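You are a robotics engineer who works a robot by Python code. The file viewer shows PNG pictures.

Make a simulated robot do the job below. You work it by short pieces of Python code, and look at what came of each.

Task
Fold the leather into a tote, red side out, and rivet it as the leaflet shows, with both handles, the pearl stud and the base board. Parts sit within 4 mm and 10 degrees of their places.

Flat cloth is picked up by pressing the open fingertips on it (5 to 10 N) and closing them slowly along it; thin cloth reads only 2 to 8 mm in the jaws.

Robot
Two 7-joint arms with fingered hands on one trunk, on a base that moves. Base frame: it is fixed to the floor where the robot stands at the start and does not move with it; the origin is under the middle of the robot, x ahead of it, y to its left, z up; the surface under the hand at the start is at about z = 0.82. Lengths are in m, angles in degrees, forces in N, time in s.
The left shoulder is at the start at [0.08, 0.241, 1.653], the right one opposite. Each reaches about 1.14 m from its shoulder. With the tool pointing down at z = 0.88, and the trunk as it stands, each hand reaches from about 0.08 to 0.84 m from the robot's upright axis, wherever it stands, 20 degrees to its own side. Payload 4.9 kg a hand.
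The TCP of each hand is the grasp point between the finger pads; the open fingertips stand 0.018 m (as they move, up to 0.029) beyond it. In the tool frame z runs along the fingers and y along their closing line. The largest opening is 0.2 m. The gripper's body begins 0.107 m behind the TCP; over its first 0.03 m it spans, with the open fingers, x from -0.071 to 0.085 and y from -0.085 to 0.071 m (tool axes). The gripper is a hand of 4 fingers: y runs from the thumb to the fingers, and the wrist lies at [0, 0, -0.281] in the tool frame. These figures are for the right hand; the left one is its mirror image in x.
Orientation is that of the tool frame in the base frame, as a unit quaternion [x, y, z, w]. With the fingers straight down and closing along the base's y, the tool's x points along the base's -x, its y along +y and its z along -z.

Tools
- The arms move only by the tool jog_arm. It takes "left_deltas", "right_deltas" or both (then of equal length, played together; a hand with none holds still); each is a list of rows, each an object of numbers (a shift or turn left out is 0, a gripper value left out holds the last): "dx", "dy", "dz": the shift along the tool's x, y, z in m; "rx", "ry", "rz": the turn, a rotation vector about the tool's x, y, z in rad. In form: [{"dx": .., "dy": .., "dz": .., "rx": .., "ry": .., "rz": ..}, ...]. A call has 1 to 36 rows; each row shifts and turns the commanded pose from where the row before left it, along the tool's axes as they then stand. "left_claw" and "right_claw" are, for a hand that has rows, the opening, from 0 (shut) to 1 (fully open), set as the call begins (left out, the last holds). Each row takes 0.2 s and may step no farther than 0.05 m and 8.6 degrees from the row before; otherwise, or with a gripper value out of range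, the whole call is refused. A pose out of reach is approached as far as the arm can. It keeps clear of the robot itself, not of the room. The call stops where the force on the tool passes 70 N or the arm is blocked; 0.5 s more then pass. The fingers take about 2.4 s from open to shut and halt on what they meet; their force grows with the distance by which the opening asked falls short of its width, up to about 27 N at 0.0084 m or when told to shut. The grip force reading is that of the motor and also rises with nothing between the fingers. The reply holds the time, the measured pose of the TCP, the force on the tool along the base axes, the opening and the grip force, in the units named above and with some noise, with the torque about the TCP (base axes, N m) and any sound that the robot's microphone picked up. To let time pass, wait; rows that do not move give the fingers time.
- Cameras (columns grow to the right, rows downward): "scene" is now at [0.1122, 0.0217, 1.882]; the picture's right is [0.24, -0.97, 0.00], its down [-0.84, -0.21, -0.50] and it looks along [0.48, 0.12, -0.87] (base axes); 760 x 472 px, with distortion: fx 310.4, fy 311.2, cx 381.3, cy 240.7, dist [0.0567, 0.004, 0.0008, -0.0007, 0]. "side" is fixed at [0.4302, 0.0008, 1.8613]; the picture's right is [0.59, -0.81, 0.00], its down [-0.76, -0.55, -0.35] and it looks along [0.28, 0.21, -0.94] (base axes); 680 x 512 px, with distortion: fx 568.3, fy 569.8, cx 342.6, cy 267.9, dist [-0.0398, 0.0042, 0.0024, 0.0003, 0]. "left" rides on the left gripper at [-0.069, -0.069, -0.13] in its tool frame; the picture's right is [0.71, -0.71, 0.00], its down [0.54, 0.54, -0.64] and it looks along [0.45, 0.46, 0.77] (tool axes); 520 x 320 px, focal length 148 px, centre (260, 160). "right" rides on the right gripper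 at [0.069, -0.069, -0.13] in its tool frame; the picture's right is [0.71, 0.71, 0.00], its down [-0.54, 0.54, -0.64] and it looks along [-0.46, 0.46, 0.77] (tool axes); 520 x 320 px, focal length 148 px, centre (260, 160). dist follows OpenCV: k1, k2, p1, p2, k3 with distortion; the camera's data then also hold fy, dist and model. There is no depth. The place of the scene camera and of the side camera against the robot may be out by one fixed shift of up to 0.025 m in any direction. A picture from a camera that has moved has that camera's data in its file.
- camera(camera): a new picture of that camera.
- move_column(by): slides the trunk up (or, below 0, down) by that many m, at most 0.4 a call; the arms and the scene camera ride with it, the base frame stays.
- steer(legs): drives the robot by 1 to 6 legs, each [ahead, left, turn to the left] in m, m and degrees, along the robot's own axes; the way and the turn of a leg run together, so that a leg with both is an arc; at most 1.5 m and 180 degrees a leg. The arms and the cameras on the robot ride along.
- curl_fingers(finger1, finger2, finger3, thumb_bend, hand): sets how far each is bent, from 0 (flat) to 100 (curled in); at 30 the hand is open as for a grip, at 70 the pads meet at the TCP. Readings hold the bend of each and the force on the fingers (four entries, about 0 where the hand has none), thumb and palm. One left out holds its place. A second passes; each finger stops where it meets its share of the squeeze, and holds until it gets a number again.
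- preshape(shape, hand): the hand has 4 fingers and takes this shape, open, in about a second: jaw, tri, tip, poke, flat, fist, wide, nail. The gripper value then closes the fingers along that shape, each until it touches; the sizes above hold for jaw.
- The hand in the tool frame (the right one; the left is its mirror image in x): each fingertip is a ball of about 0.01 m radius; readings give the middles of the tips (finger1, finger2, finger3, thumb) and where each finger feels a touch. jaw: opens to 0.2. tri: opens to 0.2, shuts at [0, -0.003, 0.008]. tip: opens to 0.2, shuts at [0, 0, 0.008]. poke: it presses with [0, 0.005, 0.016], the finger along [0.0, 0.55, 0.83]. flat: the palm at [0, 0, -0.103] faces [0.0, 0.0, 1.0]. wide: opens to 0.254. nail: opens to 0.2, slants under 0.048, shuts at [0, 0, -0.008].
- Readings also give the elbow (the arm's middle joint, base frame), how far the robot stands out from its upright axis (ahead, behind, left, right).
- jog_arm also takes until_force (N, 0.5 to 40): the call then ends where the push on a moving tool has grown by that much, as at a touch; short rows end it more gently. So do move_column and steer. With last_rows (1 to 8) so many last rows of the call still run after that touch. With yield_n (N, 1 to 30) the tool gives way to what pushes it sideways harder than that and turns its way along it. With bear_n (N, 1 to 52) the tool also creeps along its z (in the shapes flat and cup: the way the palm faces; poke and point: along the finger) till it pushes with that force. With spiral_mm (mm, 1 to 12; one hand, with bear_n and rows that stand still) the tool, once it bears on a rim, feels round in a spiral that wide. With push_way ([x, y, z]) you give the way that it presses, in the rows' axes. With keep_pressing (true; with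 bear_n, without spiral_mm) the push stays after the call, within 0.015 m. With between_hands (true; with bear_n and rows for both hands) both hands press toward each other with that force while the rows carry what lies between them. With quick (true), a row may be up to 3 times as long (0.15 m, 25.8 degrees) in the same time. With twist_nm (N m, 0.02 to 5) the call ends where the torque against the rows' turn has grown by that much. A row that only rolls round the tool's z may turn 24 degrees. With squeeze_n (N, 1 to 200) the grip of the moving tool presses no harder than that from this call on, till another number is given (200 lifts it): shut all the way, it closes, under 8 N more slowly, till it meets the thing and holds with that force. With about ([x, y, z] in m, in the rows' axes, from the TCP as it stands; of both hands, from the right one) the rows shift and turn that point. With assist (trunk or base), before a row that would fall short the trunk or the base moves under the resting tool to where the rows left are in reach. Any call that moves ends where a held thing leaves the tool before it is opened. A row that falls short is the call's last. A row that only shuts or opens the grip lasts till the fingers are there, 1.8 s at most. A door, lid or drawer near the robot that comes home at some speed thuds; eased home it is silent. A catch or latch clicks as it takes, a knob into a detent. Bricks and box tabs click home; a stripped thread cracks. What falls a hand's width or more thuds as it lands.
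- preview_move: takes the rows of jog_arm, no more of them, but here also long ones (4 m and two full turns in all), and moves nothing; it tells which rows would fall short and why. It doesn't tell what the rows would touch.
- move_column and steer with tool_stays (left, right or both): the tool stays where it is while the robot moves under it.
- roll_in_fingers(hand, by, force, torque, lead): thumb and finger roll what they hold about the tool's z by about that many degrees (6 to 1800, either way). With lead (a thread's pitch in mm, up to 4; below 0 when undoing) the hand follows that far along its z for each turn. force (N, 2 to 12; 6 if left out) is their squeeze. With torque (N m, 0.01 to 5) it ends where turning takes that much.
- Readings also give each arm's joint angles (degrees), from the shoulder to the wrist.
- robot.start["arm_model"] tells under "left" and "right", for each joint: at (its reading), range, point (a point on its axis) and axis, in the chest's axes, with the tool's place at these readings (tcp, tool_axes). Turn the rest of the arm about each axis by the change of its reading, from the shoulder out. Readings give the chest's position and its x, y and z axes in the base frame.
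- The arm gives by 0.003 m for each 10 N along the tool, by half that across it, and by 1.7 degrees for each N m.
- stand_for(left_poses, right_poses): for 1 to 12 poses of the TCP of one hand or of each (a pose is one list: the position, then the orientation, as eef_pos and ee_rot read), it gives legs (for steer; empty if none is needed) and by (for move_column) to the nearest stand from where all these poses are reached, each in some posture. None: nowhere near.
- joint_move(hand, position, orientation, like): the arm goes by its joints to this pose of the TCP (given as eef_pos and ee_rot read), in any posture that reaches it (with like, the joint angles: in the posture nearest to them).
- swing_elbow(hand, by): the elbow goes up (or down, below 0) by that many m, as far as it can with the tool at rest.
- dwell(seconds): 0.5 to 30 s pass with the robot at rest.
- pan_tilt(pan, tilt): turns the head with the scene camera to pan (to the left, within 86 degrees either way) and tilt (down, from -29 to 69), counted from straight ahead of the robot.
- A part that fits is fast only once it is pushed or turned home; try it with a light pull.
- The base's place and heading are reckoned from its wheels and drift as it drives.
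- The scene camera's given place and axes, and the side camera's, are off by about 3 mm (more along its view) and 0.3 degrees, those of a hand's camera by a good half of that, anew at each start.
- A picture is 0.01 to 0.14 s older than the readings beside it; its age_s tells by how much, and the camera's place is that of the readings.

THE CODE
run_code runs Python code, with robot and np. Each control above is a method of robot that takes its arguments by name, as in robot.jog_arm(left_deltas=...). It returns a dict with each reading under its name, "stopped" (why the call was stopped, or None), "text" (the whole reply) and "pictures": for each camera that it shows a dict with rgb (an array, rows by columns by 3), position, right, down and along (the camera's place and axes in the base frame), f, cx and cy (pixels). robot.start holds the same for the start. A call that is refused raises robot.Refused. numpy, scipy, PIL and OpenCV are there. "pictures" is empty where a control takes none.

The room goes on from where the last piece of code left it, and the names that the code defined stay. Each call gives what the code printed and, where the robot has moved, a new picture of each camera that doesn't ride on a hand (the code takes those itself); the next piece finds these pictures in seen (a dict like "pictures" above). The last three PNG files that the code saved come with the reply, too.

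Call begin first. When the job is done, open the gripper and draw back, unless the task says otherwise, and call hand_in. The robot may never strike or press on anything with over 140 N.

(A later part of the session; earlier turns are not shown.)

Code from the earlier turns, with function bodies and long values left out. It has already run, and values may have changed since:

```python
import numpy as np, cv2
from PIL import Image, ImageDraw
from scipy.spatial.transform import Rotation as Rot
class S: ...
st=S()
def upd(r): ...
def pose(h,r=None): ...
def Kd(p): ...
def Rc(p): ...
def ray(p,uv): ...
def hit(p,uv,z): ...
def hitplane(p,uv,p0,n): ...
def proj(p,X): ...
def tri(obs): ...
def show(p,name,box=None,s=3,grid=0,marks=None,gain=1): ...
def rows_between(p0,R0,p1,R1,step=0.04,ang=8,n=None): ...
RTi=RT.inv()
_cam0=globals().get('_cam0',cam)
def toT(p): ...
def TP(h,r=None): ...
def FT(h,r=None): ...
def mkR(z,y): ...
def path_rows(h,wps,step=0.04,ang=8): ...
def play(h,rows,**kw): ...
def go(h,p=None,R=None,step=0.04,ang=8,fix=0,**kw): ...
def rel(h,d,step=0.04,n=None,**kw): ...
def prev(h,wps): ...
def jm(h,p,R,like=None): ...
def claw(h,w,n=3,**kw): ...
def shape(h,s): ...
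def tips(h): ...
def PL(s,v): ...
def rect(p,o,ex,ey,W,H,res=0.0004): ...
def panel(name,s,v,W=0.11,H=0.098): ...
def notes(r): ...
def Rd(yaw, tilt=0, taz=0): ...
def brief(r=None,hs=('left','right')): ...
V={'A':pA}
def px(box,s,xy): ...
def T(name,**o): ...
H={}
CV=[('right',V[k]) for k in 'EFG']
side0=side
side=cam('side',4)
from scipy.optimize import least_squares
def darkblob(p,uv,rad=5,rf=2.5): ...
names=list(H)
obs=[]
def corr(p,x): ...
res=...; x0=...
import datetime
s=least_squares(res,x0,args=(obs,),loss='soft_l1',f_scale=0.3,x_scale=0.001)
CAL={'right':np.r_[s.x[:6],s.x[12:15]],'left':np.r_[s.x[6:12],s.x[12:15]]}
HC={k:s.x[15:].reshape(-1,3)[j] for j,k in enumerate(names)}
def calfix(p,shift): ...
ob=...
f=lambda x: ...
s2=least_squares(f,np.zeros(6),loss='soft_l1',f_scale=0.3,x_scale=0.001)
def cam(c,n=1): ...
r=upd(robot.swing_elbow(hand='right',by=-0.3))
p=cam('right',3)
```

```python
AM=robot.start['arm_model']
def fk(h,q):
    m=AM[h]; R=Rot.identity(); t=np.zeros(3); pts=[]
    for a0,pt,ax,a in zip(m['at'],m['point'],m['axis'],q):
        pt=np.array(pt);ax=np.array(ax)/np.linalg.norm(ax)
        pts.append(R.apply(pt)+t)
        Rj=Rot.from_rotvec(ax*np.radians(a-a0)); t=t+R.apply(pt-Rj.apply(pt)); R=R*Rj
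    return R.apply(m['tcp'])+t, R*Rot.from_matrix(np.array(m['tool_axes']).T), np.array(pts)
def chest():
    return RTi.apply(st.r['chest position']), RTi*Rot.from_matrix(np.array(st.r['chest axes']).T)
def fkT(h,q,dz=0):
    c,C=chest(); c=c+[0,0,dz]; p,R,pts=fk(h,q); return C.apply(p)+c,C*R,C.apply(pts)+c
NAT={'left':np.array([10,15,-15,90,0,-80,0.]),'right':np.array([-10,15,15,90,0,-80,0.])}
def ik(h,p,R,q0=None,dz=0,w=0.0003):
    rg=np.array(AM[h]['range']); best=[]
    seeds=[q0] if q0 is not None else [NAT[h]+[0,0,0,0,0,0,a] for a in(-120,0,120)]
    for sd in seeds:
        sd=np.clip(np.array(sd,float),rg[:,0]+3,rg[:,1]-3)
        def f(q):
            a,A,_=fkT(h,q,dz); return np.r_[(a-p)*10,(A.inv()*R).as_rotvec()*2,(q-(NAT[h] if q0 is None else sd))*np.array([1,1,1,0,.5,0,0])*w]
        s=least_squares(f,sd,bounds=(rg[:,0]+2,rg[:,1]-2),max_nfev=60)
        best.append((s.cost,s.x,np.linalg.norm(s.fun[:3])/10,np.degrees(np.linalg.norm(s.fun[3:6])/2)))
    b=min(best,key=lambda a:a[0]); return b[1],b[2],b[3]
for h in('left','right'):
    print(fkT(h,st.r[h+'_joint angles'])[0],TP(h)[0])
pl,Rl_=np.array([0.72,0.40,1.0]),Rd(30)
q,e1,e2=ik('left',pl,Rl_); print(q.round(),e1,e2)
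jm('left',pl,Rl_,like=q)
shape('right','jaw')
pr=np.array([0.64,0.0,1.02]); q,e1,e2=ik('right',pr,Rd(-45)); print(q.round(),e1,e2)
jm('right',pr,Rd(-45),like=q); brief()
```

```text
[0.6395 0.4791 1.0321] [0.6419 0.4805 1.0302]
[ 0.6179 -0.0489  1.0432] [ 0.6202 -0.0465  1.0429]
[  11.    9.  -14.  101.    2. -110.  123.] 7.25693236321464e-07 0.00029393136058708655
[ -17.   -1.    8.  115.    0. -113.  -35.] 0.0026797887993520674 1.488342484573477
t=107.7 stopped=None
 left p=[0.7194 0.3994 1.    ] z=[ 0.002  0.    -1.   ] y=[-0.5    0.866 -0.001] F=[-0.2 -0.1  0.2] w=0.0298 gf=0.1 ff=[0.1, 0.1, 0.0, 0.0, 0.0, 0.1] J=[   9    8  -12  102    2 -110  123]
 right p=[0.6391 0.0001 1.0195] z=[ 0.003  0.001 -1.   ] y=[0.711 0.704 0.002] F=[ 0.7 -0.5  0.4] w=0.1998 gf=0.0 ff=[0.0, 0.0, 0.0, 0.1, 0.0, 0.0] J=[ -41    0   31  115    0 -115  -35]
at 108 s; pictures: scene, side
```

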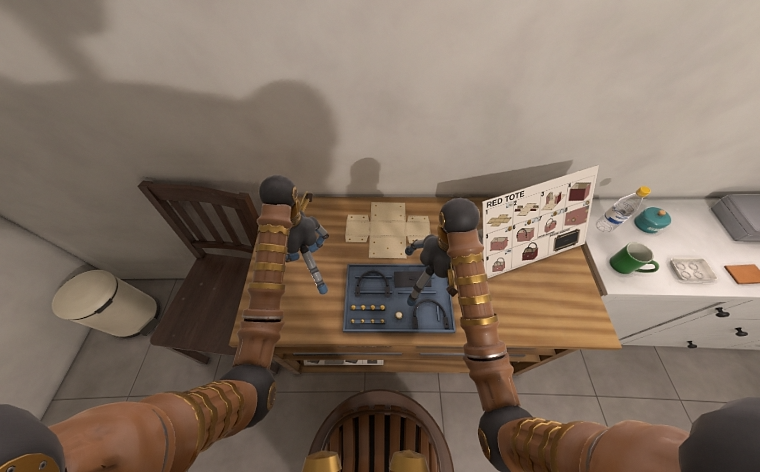

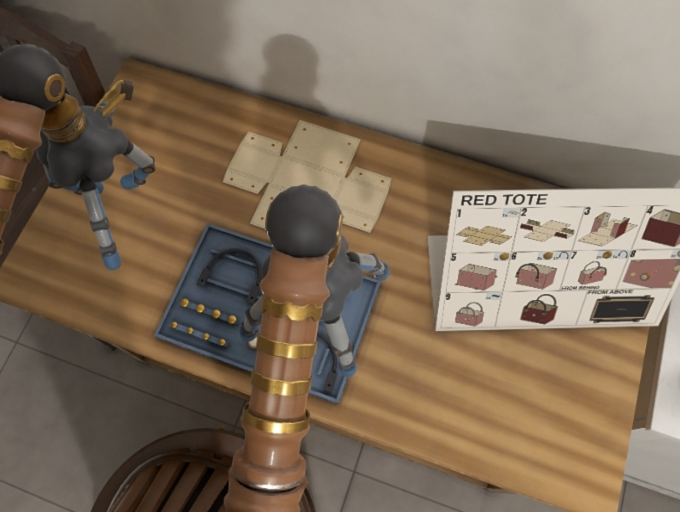

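```python
go('right',(0.56,-0.30,0.98),Rd(-45))
pl=np.array([0.62,0.03,1.36]); Rl_=mkR((0.3,-0.95,0),(0.95,0.3,0))
for Rx in (Rl_, mkR((0.3,-0.95,0),(-0.95,-0.3,0))):
    q,e1,e2=ik('left',pl,Rx); print(q.round(),e1,e2)
brief()
```

```text
[  4.  -9. -21. 132.  67. -64.  38.] 3.9065602808689185e-06 0.0021376922230962572
[   4.   -9.  -21.  132.   67.  -64. -142.] 3.9052775187983765e-06 0.0021375892283682506
t=110.3 stopped=None
 left p=[0.7199 0.3996 1.0005] z=[ 0.002  0.002 -1.   ] y=[-0.5    0.866  0.001] F=[ 0.3 -0.1 -0.1] w=0.0298 gf=0.0 ff=[0.0, 0.0, 0.1, 0.0, 0.0, 0.0] J=[   9    8  -12  102    2 -110  123]
 right p=[ 0.5611 -0.3012  0.9813] z=[-0.003 -0.001 -1.   ] y=[ 0.703  0.711 -0.002] F=[-0.3  0.1 -0.4] w=0.1998 gf=0.1 ff=[0.0, 0.1, 0.0, 0.1, 0.1, 0.0] J=[ -25   -6   54  113    6 -109  -72]
at 110 s; pictures: scene, side
```

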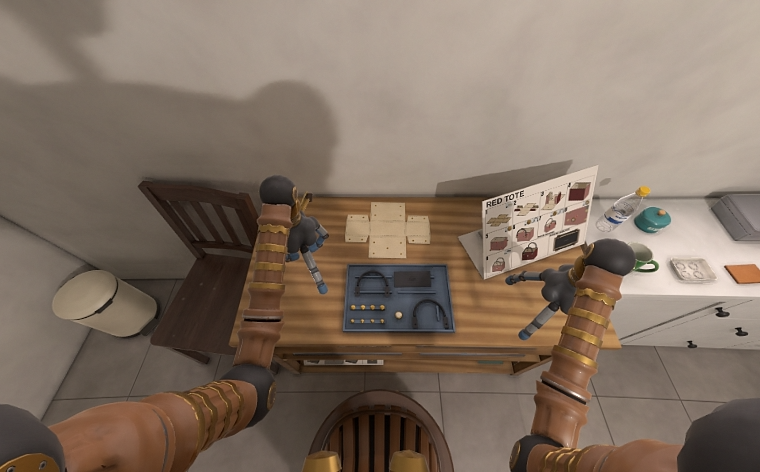

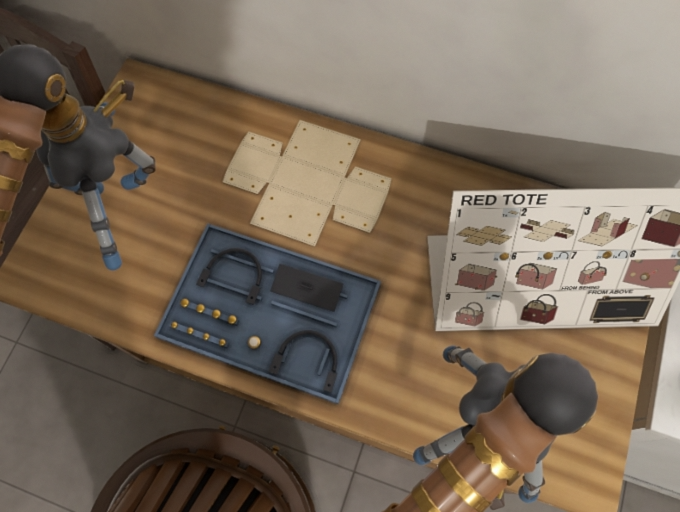

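```python
side=cam('side',1)
pl=np.array([0.60,0.02,1.38]); rv=pl-side['position']; rv/=np.linalg.norm(rv)
z=np.array([0.3,-0.95,0]); z-=rv*(z@rv); z/=np.linalg.norm(z)
y=np.cross(z,rv); y*=np.sign(y[0]); Rshow=mkR(z,y); pshow=pl.copy()
q,e1,e2=ik('left',pl,Rshow); print(q.round(),e1,e2)
jm('left',pl,Rshow,like=q); brief(None,'left')
def toolview(h,c='side',res=0.0004,W=0.30,H=0.22):
    p=cam(c,2); t,R=TP(h); M=R.as_matrix()
    im=rect(p,t-W/2*M[:,1]+(0.04-H)*M[:,2],M[:,1],M[:,2],W,H,res)
    im=im.copy()
    for yy in np.arange(-0.14,0.141,0.02):
        for zz in np.arange(-0.16,0.041,0.02):
            cv2.circle(im,(int((yy+W/2)/res),int((zz-0.04+H)/res)),1 if abs(yy)+abs(zz)>1e-6 else 3,(255,255,0),-1)
    return im
ims=[toolview('left')]; print(st.r['left_fingertips'],st.r['left_bend'])
claw('left',0.0,n=8); ims.append(toolview('left')); print(st.r['left_fingertips'],st.r['left_bend'])
shape('left','tip'); claw('left',0.06,n=12); ims.append(toolview('left')); print(st.r['left_fingertips'],st.r['left_bend'])
claw('left',0.0,n=8); ims.append(toolview('left')); print(st.r['left_fingertips'],st.r['left_bend'])
show(np.vstack([np.hstack(ims[:2]),np.hstack(ims[2:])]),'a',s=1)
```

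```text
[  1.  -7. -23. 140.  51. -68.  27.] 3.824371451743195e-06 0.0017999863247807894
t=114.1 stopped=None
 left p=[0.6    0.0204 1.3794] z=[ 0.362 -0.922 -0.137] y=[0.86  0.274 0.43 ] F=[-0.3 -0.5  0. ] w=0.0298 gf=0.0 ff=[0.1, 0.0, 0.0, 0.0, 0.0, 0.0] J=[ -2  -8 -20 140  50 -68  28]
[[-0.1461, -0.0003, -0.0131], [-0.0004, 0.0242, -0.0081], [0.1455, 0.0004, -0.0124], [0.0002, -0.0243, -0.0078]] [0.0, 70.0, 0.0, 59.0]
[[-0.1158, 0.0002, 0.0061], [0.0001, 0.008, -0.0094], [0.1157, -0.0004, 0.0068], [0.0001, -0.005, -0.0089]] [26.0, 75.0, 26.0, 87.0]
[[-0.1458, -0.0003, -0.0135], [-0.0002, 0.0389, 0.0083], [0.1457, 0.0001, -0.0138], [0.0005, -0.0395, 0.0078]] [0.0, 58.0, 0.0, 58.0]
[[-0.1193, -0.0003, 0.005], [0.0002, 0.0069, 0.0079], [0.119, 0.0005, 0.0048], [-0.0002, -0.0049, 0.007]] [24.0, 71.0, 24.0, 70.0]
at 127 s; pictures: scene, side, a.png
```

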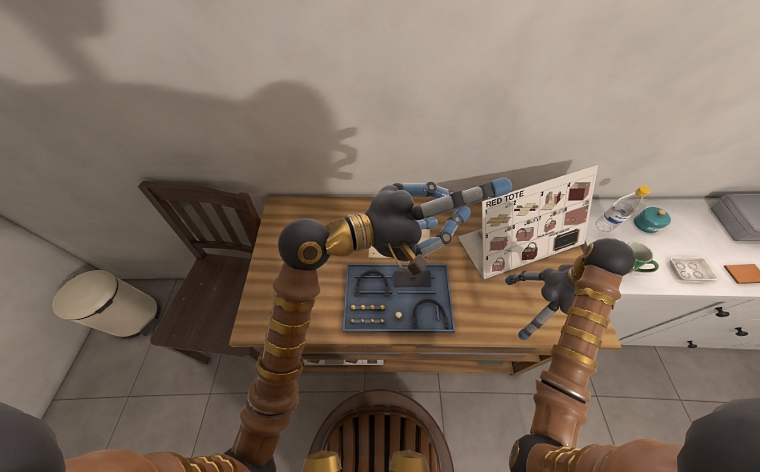

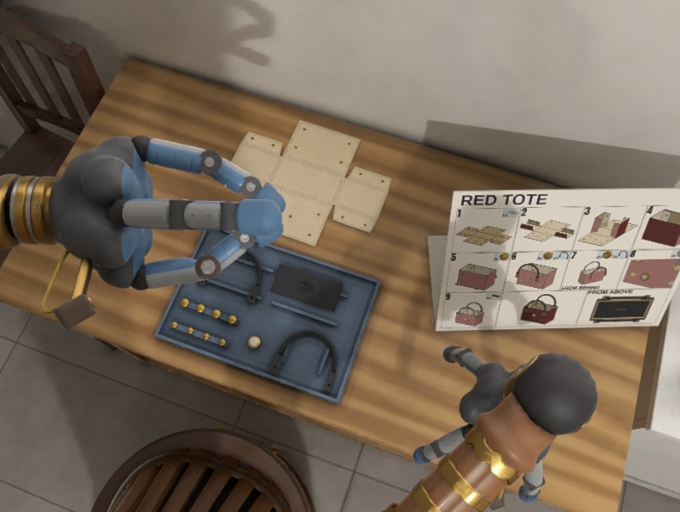

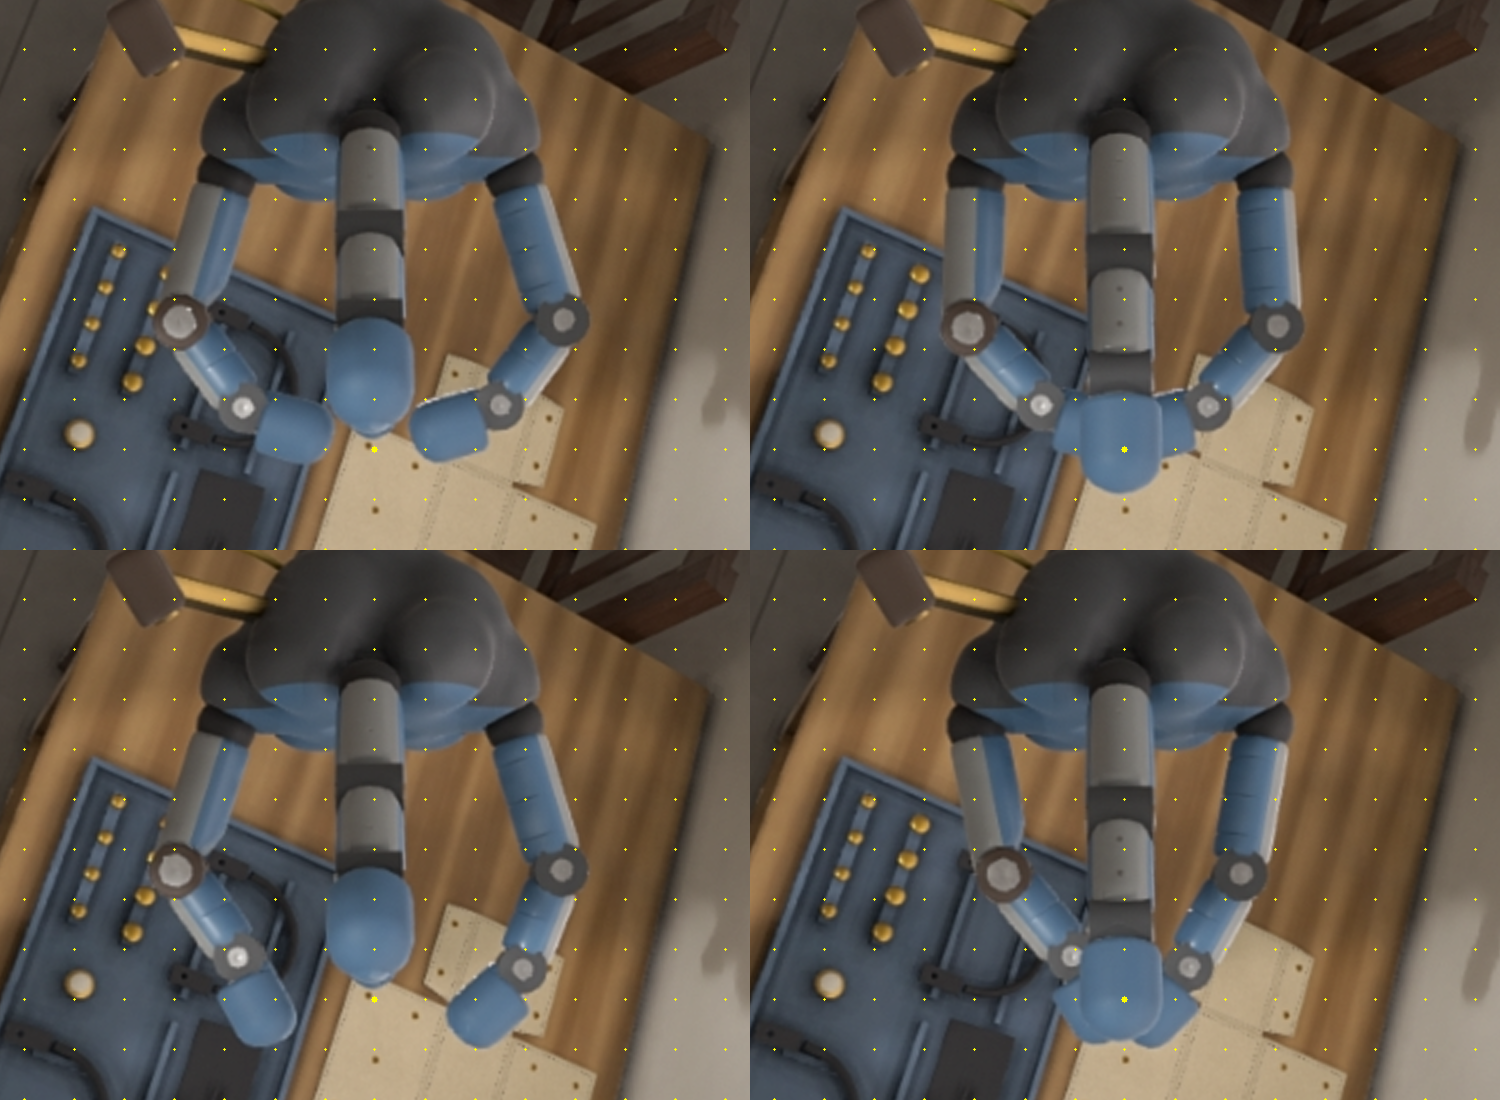

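```python
def curl(h,f1=None,f2=None,f3=None,th=None):
    kw={k:float(v) for k,v in dict(finger1=f1,finger2=f2,finger3=f3,thumb_bend=th).items() if v is not None}
    r=upd(robot.curl_fingers(hand=h,**kw)); notes(r); return r
def fi(h,tag=''): print(tag,st.r[h+'_fingertips'],st.r[h+'_bend'],st.r[h+'_gripper_width'],st.r[h+'_gripper_force'],st.r[h+'_finger forces'],st.r[h+'_shape'])
ims=[]
shape('left','tip'); fi('left','tip open')
curl('left',100,30,None,30); fi('left','f1 100')
curl('left',100,30,100,30); curl('left',100,30,100,30); fi('left','f1,f3 100'); ims.append(toolview('left'))
curl('left',100,60,100,60); fi('left','60'); ims.append(toolview('left'))
curl('left',100,70,100,70); fi('left','70')
shape('left','poke'); fi('left','poke'); ims.append(toolview('left'))
shape('left','flat'); fi('left','flat'); ims.append(toolview('left'))
show(np.vstack([np.hstack(ims[:2]),np.hstack(ims[2:])]),'a',s=1)
shape('left','tri'); fi('left','tri'); claw('left',0.04,n=12); fi('left','tri .04'); p=cam('side'); show(p,'b',(0,80,400,380),3)
shape('left','nail')
for w in (0.1,0.07,0.06,0.05,0.04,0.02,0.01,0.005,0.002):
    claw('left',w,n=8); fi('left','nail %.3f'%w)
```

```text
tip open [[-0.1439, -0.0011, -0.0116], [0.0008, 0.1046, 0.0107], [0.1444, -0.0005, -0.0121], [-0.0006, -0.1053, 0.0107]] [0.0, 32.0, 0.0, 32.0] 0.1884 0.0 [0.0, 0.0, 0.0, 0.1, 0.0, 0.0] tip
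f1 100 [[-0.0998, -0.0001, 0.012], [-0.0004, 0.1095, 0.0083], [0.1461, -0.0006, -0.0135], [0.0004, -0.1099, 0.0084]] [34.0, 30.0, 0.0, 30.0] 0.1337 0.0 [0.1, 0.1, 0.1, 0.0, 0.1, 0.1] fingers
f1,f3 100 [[0.0079, 0.0002, -0.0142], [-0.0004, 0.1095, 0.0083], [0.0413, 0.0002, 0.0119], [0.0004, -0.1164, 0.0073]] [81.0, 30.0, 57.0, 30.0] 0.1032 0.1 [0.0, 0.1, 0.0, 0.0, 0.1, 0.0] fingers
60 [[0.0271, -0.0005, -0.0514], [0.0002, 0.0593, 0.0151], [-0.0069, 0.0002, -0.0136], [-0.0004, -0.0352, 0.0088]] [98.0, 49.0, 80.0, 60.0] 0.0597 0.0 [0.0, 0.0, 0.0, 0.1, 0.1, 0.0] fingers
70 [[0.0262, -0.0009, -0.0606], [0.0006, 0.0246, 0.0136], [-0.0169, -0.0001, -0.0282], [0.0001, -0.0065, 0.0049]] [100.0, 62.0, 87.0, 71.0] 0.0545 0.0 [0.0, 0.0, 0.0, 0.1, 0.1, 0.0] fingers
poke [[-0.0317, 0.0018, -0.0352], [-0.0001, 0.0324, -0.0335], [0.0314, -0.0001, -0.0342], [-0.0006, 0.0006, 0.0076]] [76.0, 75.0, 75.0, 76.0] 0.0001 0.0 [0.0, 0.0, 0.0, 0.0, 0.0, 0.0] poke
flat [[-0.0331, 0.0053, 0.0177], [0.0011, 0.034, 0.0192], [0.033, 0.0046, 0.0176], [0.0002, 0.0264, -0.009]] [57.0, 57.0, 57.0, 78.0] 0.1954 0.0 [0.0, 0.0, 0.1, 0.0, 0.0, 0.0] flat
tri [[-0.1028, -0.0005, 0.0109], [-0.0012, 0.1068, 0.0098], [0.1077, 0.0002, 0.0088], [-0.0002, -0.1067, 0.0103]] [32.0, 31.0, 31.0, 32.0] 0.1899 0.1 [0.0, 0.1, 0.0, 0.1, 0.0, 0.1] tri
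tri .04 [[-0.0302, 0.0002, 0.0076], [0.0, 0.0297, 0.0094], [0.0301, 0.0001, 0.0082], [-0.0004, -0.0298, 0.008]] [62.0, 62.0, 62.0, 62.0] 0.0396 0.0 [0.1, 0.0, 0.0, 0.0, 0.0, 0.0] tri
nail 0.100 [[-0.1441, -0.0003, -0.0113], [-0.0003, 0.0594, 0.0077], [0.1458, -0.0001, -0.0134], [0.0001, -0.0601, 0.0077]] [0.0, 50.0, 0.0, 50.0] 0.0996 0.0 [0.0, 0.1, 0.0, 0.1, 0.0, 0.1] nail
nail 0.070 [[-0.146, 0.0002, -0.013], [-0.0006, 0.044, 0.0069], [0.1452, 0.0003, -0.0113], [0.0006, -0.0437, 0.0069]] [0.0, 56.0, 0.0, 55.0] 0.07 0.1 [0.0, 0.0, 0.1, 0.0, 0.0, 0.0] nail
nail 0.060 [[-0.146, 0.0002, -0.013], [-0.0003, 0.0403, 0.0003], [0.1438, 0.0005, -0.0105], [0.0, -0.0402, 0.0004]] [0.0, 60.0, 0.0, 53.0] 0.0595 0.1 [0.0, 0.1, 0.1, 0.0, 0.0, 0.0] nail
nail 0.050 [[-0.146, 0.0002, -0.013], [0.0009, 0.0341, -0.0075], [0.146, 0.0007, -0.0142], [-0.0003, -0.0352, -0.0069]] [0.0, 64.0, 0.0, 54.0] 0.0497 0.0 [0.1, 0.0, 0.1, 0.0, 0.1, 0.1] nail
nail 0.040 [[-0.1471, -0.0003, -0.0133], [-0.0004, 0.0301, -0.0083], [0.1461, 0.0001, -0.0135], [-0.0003, -0.0302, -0.0076]] [0.0, 68.0, 0.0, 57.0] 0.0405 0.1 [0.1, 0.0, 0.1, 0.2, 0.0, 0.0] nail
nail 0.020 [[-0.143, -0.0003, -0.0104], [0.0003, 0.0188, -0.0077], [0.1461, 0.0001, -0.0135], [-0.0004, -0.0201, -0.0077]] [0.0, 72.0, 0.0, 61.0] 0.0203 0.1 [0.0, 0.1, 0.0, 0.1, 0.0, 0.0] nail
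nail 0.010 [[-0.143, -0.0003, -0.0104], [-0.0005, 0.015, -0.0079], [0.1461, 0.0001, -0.0135], [-0.0007, -0.0153, -0.0079]] [0.0, 73.0, 0.0, 63.0] 0.0097 0.0 [0.0, 0.1, 0.0, 0.1, 0.0, 0.1] nail
nail 0.005 [[-0.1446, 0.0001, -0.0109], [-0.0006, 0.0119, -0.0079], [0.1461, 0.0001, -0.0135], [0.0007, -0.0124, -0.0081]] [0.0, 74.0, 0.0, 64.0] 0.0053 0.0 [0.0, 0.1, 0.0, 0.0, 0.0, 0.0] nail
nail 0.002 [[-0.1157, 0.0, 0.0068], [0.0001, 0.0072, -0.0099], [0.1204, -0.0006, 0.0053], [0.0005, -0.0052, -0.0101]] [26.0, 76.0, 23.0, 89.0] 0.0 27.3 [0.0, 0.1, 0.1, 0.0, 0.0, 0.0] nail
at 166 s; pictures: scene, side, a.png, b.png
```

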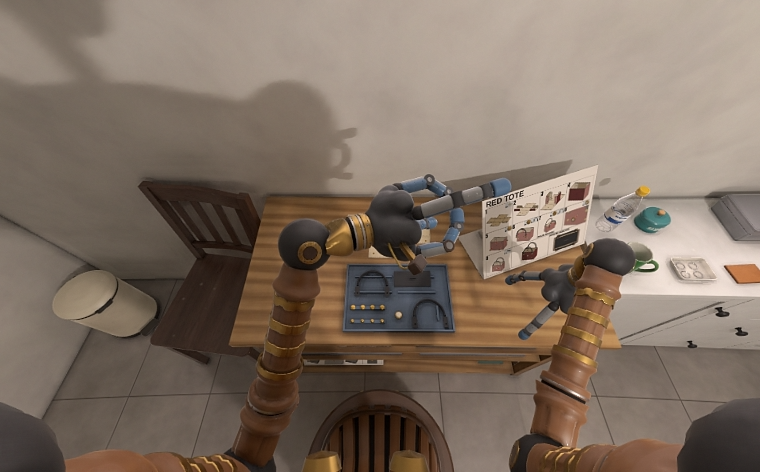

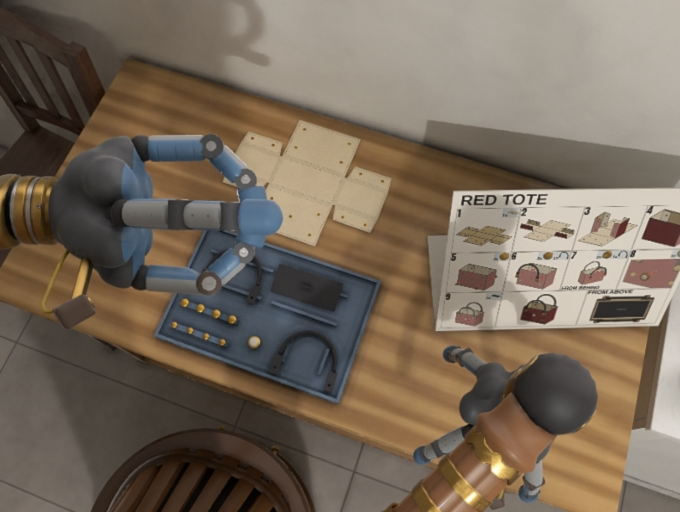

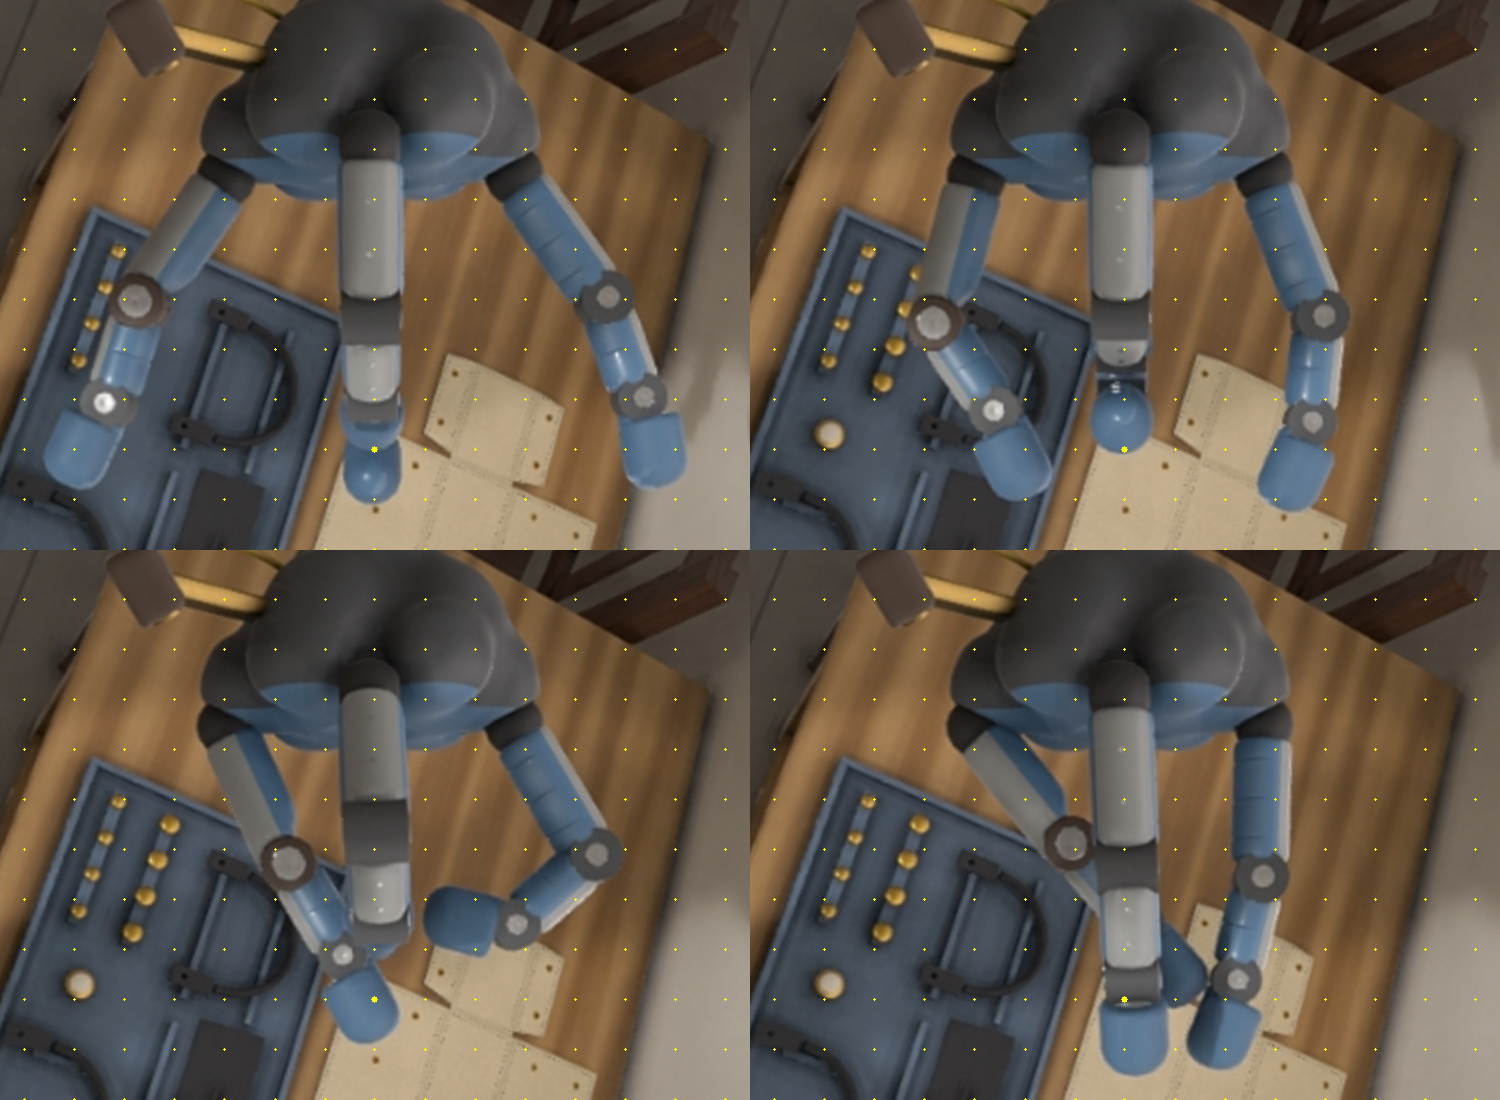

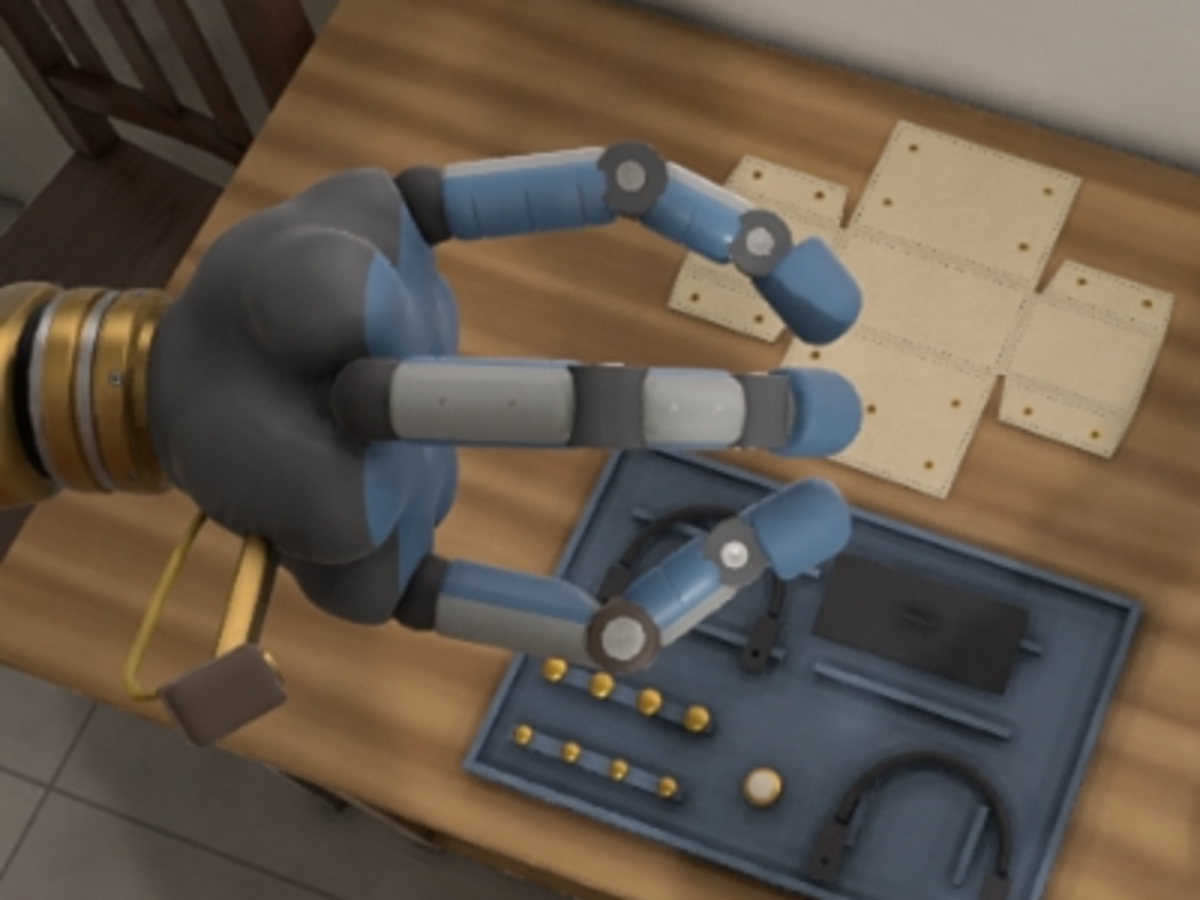

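```python
claw('left',0.04,n=6)
pl=np.array([0.72,0.44,0.98]); q,e1,e2=ik('left',pl,Rd(-30)); print(q.round(),e1,e2)
jm('left',pl,Rd(-30),like=q); brief(None,'left')
def top(p,z,u0,u1,v0,v1,res=0.0003,g=0.02,name=None):
    im=rect(p,(u1,v1,z),(0,-1,0),(-1,0,0),v1-v0,u1-u0,res)
    I=Image.fromarray(im); d=ImageDraw.Draw(I)
    us=np.arange(np.ceil(u0/g)*g,u1,g); vs=np.arange(np.ceil(v0/g)*g,v1,g)
    for u in us:
        d.text((2,(u1-u)/res-5),'%.2f'%u,fill=(255,255,0))
        for v in vs:
            x,y=(v1-v)/res,(u1-u)/res; d.line([x-2,y,x+2,y],fill=(0,255,255)); d.line([x,y-2,x,y+2],fill=(0,255,255))
    for v in vs: d.text(((v1-v)/res-10,2),'%.2f'%v,fill=(255,255,0))
    if name: I.save(name+'.png')
    return np.array(I)
top(corr(V['E'],CAL['right']),0.8243,0.78,1.08,-0.04,0.32,name='a');top(corr(V['G'],CAL['right']),0.8243,0.84,1.02,0.16,0.32,res=0.0002,g=0.01,name='b');0
```

```text
[  14.    9.  -12.   99.    2. -107.   58.] 8.917204314543282e-07 0.00037069080928953026
t=171.2 stopped=None
 left p=[0.7197 0.4399 0.981 ] z=[-0.003  0.003 -1.   ] y=[0.5   0.866 0.002] F=[-0.7 -0.7  0. ] w=0.0393 gf=0.1 ff=[0.0, 0.0, 0.0, 0.0, 0.0, 0.1] J=[   9    8   -7  100    1 -108   57]
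at 171 s; pictures: scene, side, a.png, b.png
```

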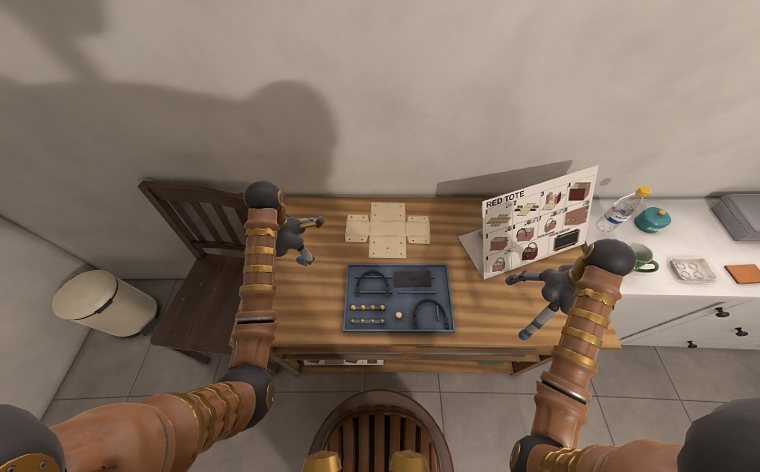

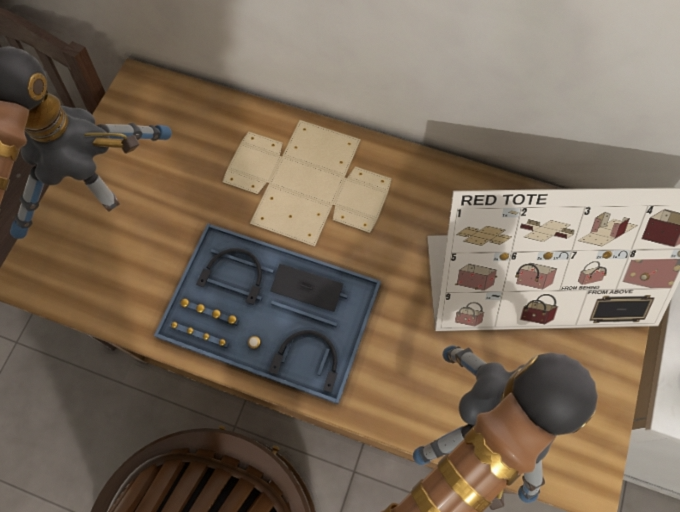

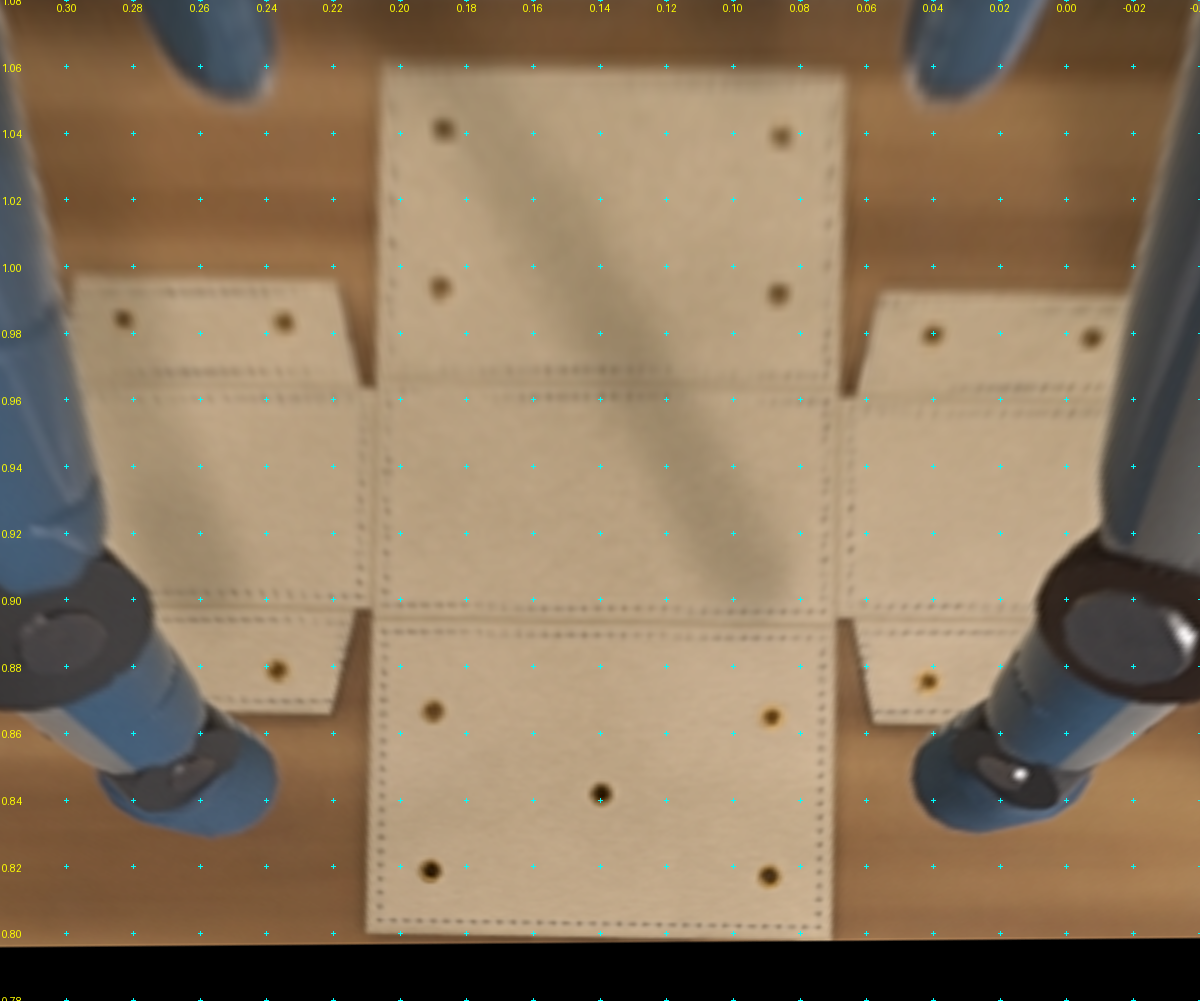

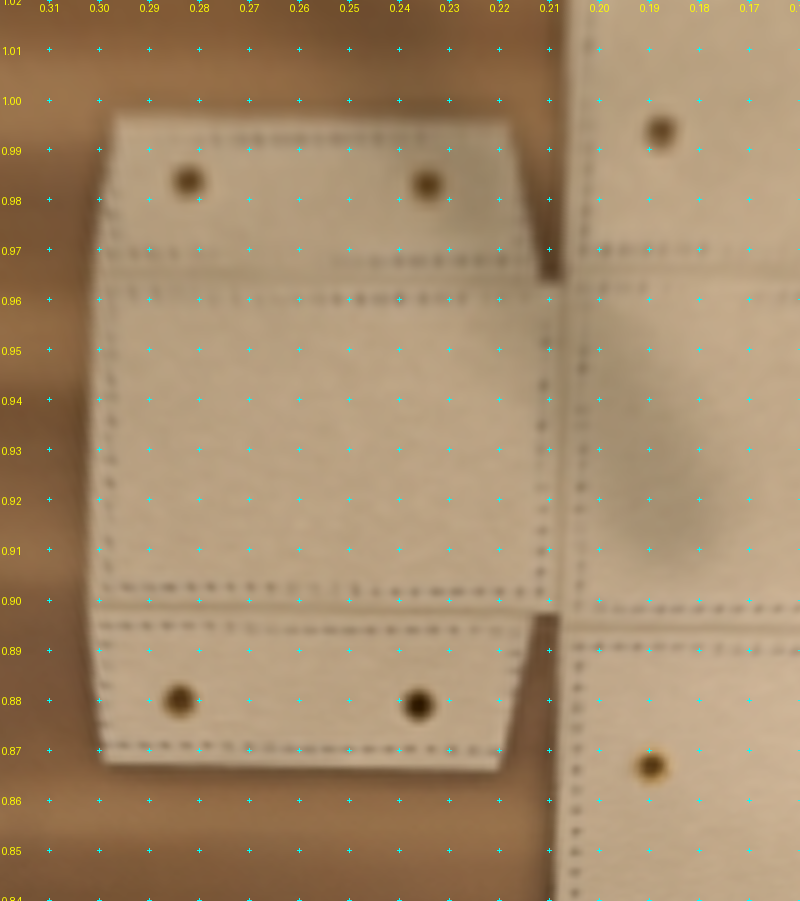

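```python
h3=r'''
def handspheres(h,tp=None):
    tp=np.array(st.r[h+'_fingertips'] if tp is None else tp); sx=1 if h=='right' else -1
    dirs=[np.array([sx,0,0.]),np.array([0,1,0.]),np.array([-sx,0,0.]),np.array([0,-1,0.])]
    P=[];r=[]
    for t,d in zip(tp,dirs):
        b=np.array([0.057,-0.11]); e=np.array([t@d,t[2]]); L1,L2=0.062,0.068
        D=min(np.linalg.norm(e-b),L1+L2-1e-4); a=np.arctan2((e-b)[0],(e-b)[1])+np.arccos((L1**2+D*D-L2**2)/(2*L1*D))
        k=b+L1*np.array([np.sin(a),np.cos(a)])
        n=np.array([(e-k)[1],-(e-k)[0]])/np.linalg.norm(e-k); k2=k+(e-k)*0.6+n*0.008
        for q,rr in [(b,.014),((b+k)/2,.012),(k,.012),((k+k2)/2,.011),(k2,.011),((k2+e)/2,.0115),(e,.0105)]:
            P.append(d*q[0]+[0,0,q[1]]); r.append(rr)
        P.append(d*0.035+[0,0,-0.135]); r.append(0.033)
    for q,rr in [((0.075*sx,-0.075,-0.145),.026),((0.05*sx,-0.05,-0.17),.015),((0,0,-0.15),.048),((0,0,-0.2),.035),((0,0,-0.24),.035),((0,0,-0.281),.048)]:
        P.append(np.array(q)); r.append(rr)
    return np.array(P),np.array(r)
def boxd(P,c,R,half):
    q=np.abs(R.inv().apply(P-np.array(c)))-np.array(half)
    return np.linalg.norm(np.maximum(q,0),axis=1)+np.minimum(q.max(1),0)
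I3=Rot.identity()
OBS={'wall':((1.2,0,1),I3,(0.105,2,1)),'table':((0.79,0.04,0.72),I3,(0.3,0.6,0.1)),'tray':((0.645,0.108,0.83),I3,(0.125,0.18,0.017)),
     'chairback':((1.0,0.9,0.6),I3,(0.1,0.25,0.42)),'cabinet':((0.9,-1.2,0.5),I3,(0.25,0.58,0.55))}
def setleaf(fl,fr):
    fl=np.r_[fl,0.82];fr=np.r_[fr,0.82]; ey=(fl-fr)/np.linalg.norm(fl-fr); ex=np.cross(ey,[0,0,1.]); up=ex*0.5+np.array([0,0,0.866])
    OBS['leaflet']=((fl+fr)/2+up*0.152,Rot.from_matrix(np.array([np.cross(ey,up),ey,up]).T),(0.004,0.216,0.155))
    OBS['leafbase']=((fl+fr)/2+ex*0.1,Rot.from_matrix(np.array([ex,ey,[0,0,1.]]).T),(0.1,0.216,0.006))
def clear(h,p,R,tp=None,skip=()):
    P,r=handspheres(h,tp); P=R.apply(P)+p; out={}
    for k,o in OBS.items():
        if k not in skip: out[k]=float((boxd(P,*o)-r).min())
    if 'other' not in skip:
        g='left' if h=='right' else 'right'; Q,s=handspheres(g); t,T_=TP(g); Q=T_.apply(Q)+t
        el=RTi.apply(st.r[g+'_elbow']); w=Q[-1]
        Q=np.vstack([Q,[w+(el-w)*a for a in np.linspace(0.1,1,8)]]); s=np.r_[s,[0.05]*8]
        out['other']=float((np.linalg.norm(P[:,None]-Q[None],axis=2)-r[:,None]-s[None]).min())
    return out
MARG={'wall':0.01,'table':-0.012,'tray':0.0,'chairback':0.02,'cabinet':0.02,'leaflet':0.015,'leafbase':0.003,'other':0.004}
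class Clash(Exception): pass
def checkrows(h,rows,skip=(),tp=None):
    p,R=TP(h); c0=clear(h,p,R,tp,skip)
    for i,w in enumerate(rows):
        d=np.array([w.get(k,0) for k in('dx','dy','dz')]); rv=np.array([w.get(k,0) for k in('rx','ry','rz')])
        for f in (0.5,1):
            c=clear(h,p+R.apply(d*f),R*Rot.from_rotvec(rv*f),tp,skip)
            for k,v in c.items():
                if v<MARG.get(k,0.003) and v<c0[k]-0.001: raise Clash('%s row %d/%d: %s %.4f at %s'%(h,i,len(rows),k,v,p))
        p=p+R.apply(d); R=R*Rot.from_rotvec(rv)
def play(h,rows,skip=(),**kw):
    if 'about' not in kw: checkrows(h,rows,skip)
    r=None
    for i in range(0,len(rows),36):
        k=dict(kw)
        if 'claw' in k: k[h+'_claw']=k.pop('claw')
        r=upd(robot.jog_arm(**{h+'_deltas':rows[i:i+36]},**k)); notes(r)
        if r['stopped']: break
    return r
def go(h,p=None,R=None,step=0.04,ang=8,fix=0,**kw):
    p0,R0=TP(h)
    p=p0 if p is None else np.array(p,float); R=R0 if R is None else R
    r=play(h,path_rows(h,[(p,R)],step,ang),**kw)
    for i in range(fix):
        if r['stopped']: break
        q,Q=TP(h)
        if np.linalg.norm(q-p)<0.0004 and (Q.inv()*R).magnitude()<0.005: break
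        r=play(h,path_rows(h,[(p,R)],step,ang),skip=kw.get('skip',()))
    return r
'''
open('h3.py','w').write(h3); exec(h3)
setleaf((0.714,-0.206),(0.865,-0.605))
for h in('left','right'): print(h,{k:round(v,3) for k,v in clear(h,*TP(h)).items()})
for dz in(-0.1,-0.15,-0.2,-0.25):
    print(dz,[ (a[0].round().tolist(),round(a[1],3)) for a in (ik('left',np.array([0.975,0.26,0.825]),Rd(-90),dz=dz),ik('right',np.array([0.975,0.015,0.825]),Rd(90),dz=dz),ik('right',np.array([0.6,-0.15,1.03]),Rd(0,35,0),dz=dz))])
```

```text
left {'wall': 0.238, 'table': 0.159, 'tray': 0.172, 'chairback': 0.186, 'cabinet': 0.934, 'leaflet': 0.473, 'leafbase': 0.519, 'other': 0.548}
right {'wall': 0.444, 'table': 0.143, 'tray': 0.186, 'chairback': 0.9, 'cabinet': 0.231, 'leaflet': 0.129, 'leafbase': 0.156, 'other': 0.548}
-0.1 [([-9.0, 57.0, -18.0, 11.0, 16.0, -65.0, 13.0], np.float64(0.007)), ([-3.0, 57.0, -30.0, 12.0, 27.0, -66.0, -170.0], np.float64(0.003)), ([-4.0, -24.0, 16.0, 144.0, 12.0, -85.0, -96.0], np.float64(0.0))]
-0.15 [([-8.0, 55.0, -14.0, 23.0, 12.0, -77.0, 13.0], np.float64(0.0)), ([-3.0, 50.0, -13.0, 32.0, 10.0, -82.0, -170.0], np.float64(0.0)), ([5.0, -16.0, 13.0, 145.0, 14.0, -98.0, -101.0], np.float64(0.019))]
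-0.2 [([-6.0, 51.0, -15.0, 38.0, 12.0, -88.0, 15.0], np.float64(0.0)), ([-2.0, 47.0, -11.0, 44.0, 8.0, -91.0, -170.0], np.float64(0.0)), ([-41.0, -7.0, 59.0, 145.0, 21.0, -113.0, -95.0], np.float64(0.032))]
-0.25 [([-5.0, 50.0, -16.0, 47.0, 12.0, -95.0, 16.0], np.float64(0.0)), ([-2.0, 47.0, -9.0, 51.0, 7.0, -98.0, -170.0], np.float64(0.0)), ([-87.0, -38.0, 94.0, 145.0, 46.0, -108.0, -60.0], np.float64(0.037))]
at 171 s; pictures: none, as the robot has not moved
```

```python
shape('right','poke'); shape('right','poke')
go('right',(0.62,-0.05,0.97),Rd(-45)); go('right',(0.74,-0.03,0.93),Rd(-45))
go('left',(0.85,0.30,0.90),Rd(-90))
r=upd(robot.move_column(by=-0.17,tool_stays='both')); notes(r)
claw('left',0.046,n=4)
go('left',(0.887,0.258,0.845),Rd(-90),fix=2)
brief(); fi('left'); print(st.r['chest position'])
p=cam('left',3); show(p,'a',(140,60,380,240),5,grid=20)
```

```text
>>right hand out of reach, approached as far as the arm can: row 1
t=185.0 stopped=None
 left p=[0.8879 0.2576 0.8449] z=[-0.    -0.003 -1.   ] y=[ 1.     0.001 -0.   ] F=[-0.2  0.7 -0.2] w=0.0448 gf=0.1 ff=[0.0, 0.0, 0.0, 0.1, 0.0, 0.1] J=[ -1  34 -22  60  12 -91  20]
 right p=[ 0.7394 -0.0316  0.9311] z=[ 0.005 -0.003 -1.   ] y=[0.702 0.712 0.001] F=[ 0.1 -0.2 -0.4] w=0.0000 gf=0.0 ff=[0.1, 0.0, 0.1, 0.0, 0.0, 0.0] J=[ -33   14   34  103   -8 -114  -48]
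 [[-0.1465, 0.0003, -0.0128], [-0.0003, 0.0316, -0.0075], [0.1458, 0.0007, -0.0134], [0.0005, -0.0324, -0.0072]] [0.0, 66.0, 0.0, 56.0] 0.0448 0.1 [0.0, 0.0, 0.0, 0.1, 0.0, 0.1] nail
[0.0845, 0.1993, 1.5077]
at 185 s; pictures: scene, side, a.png
```

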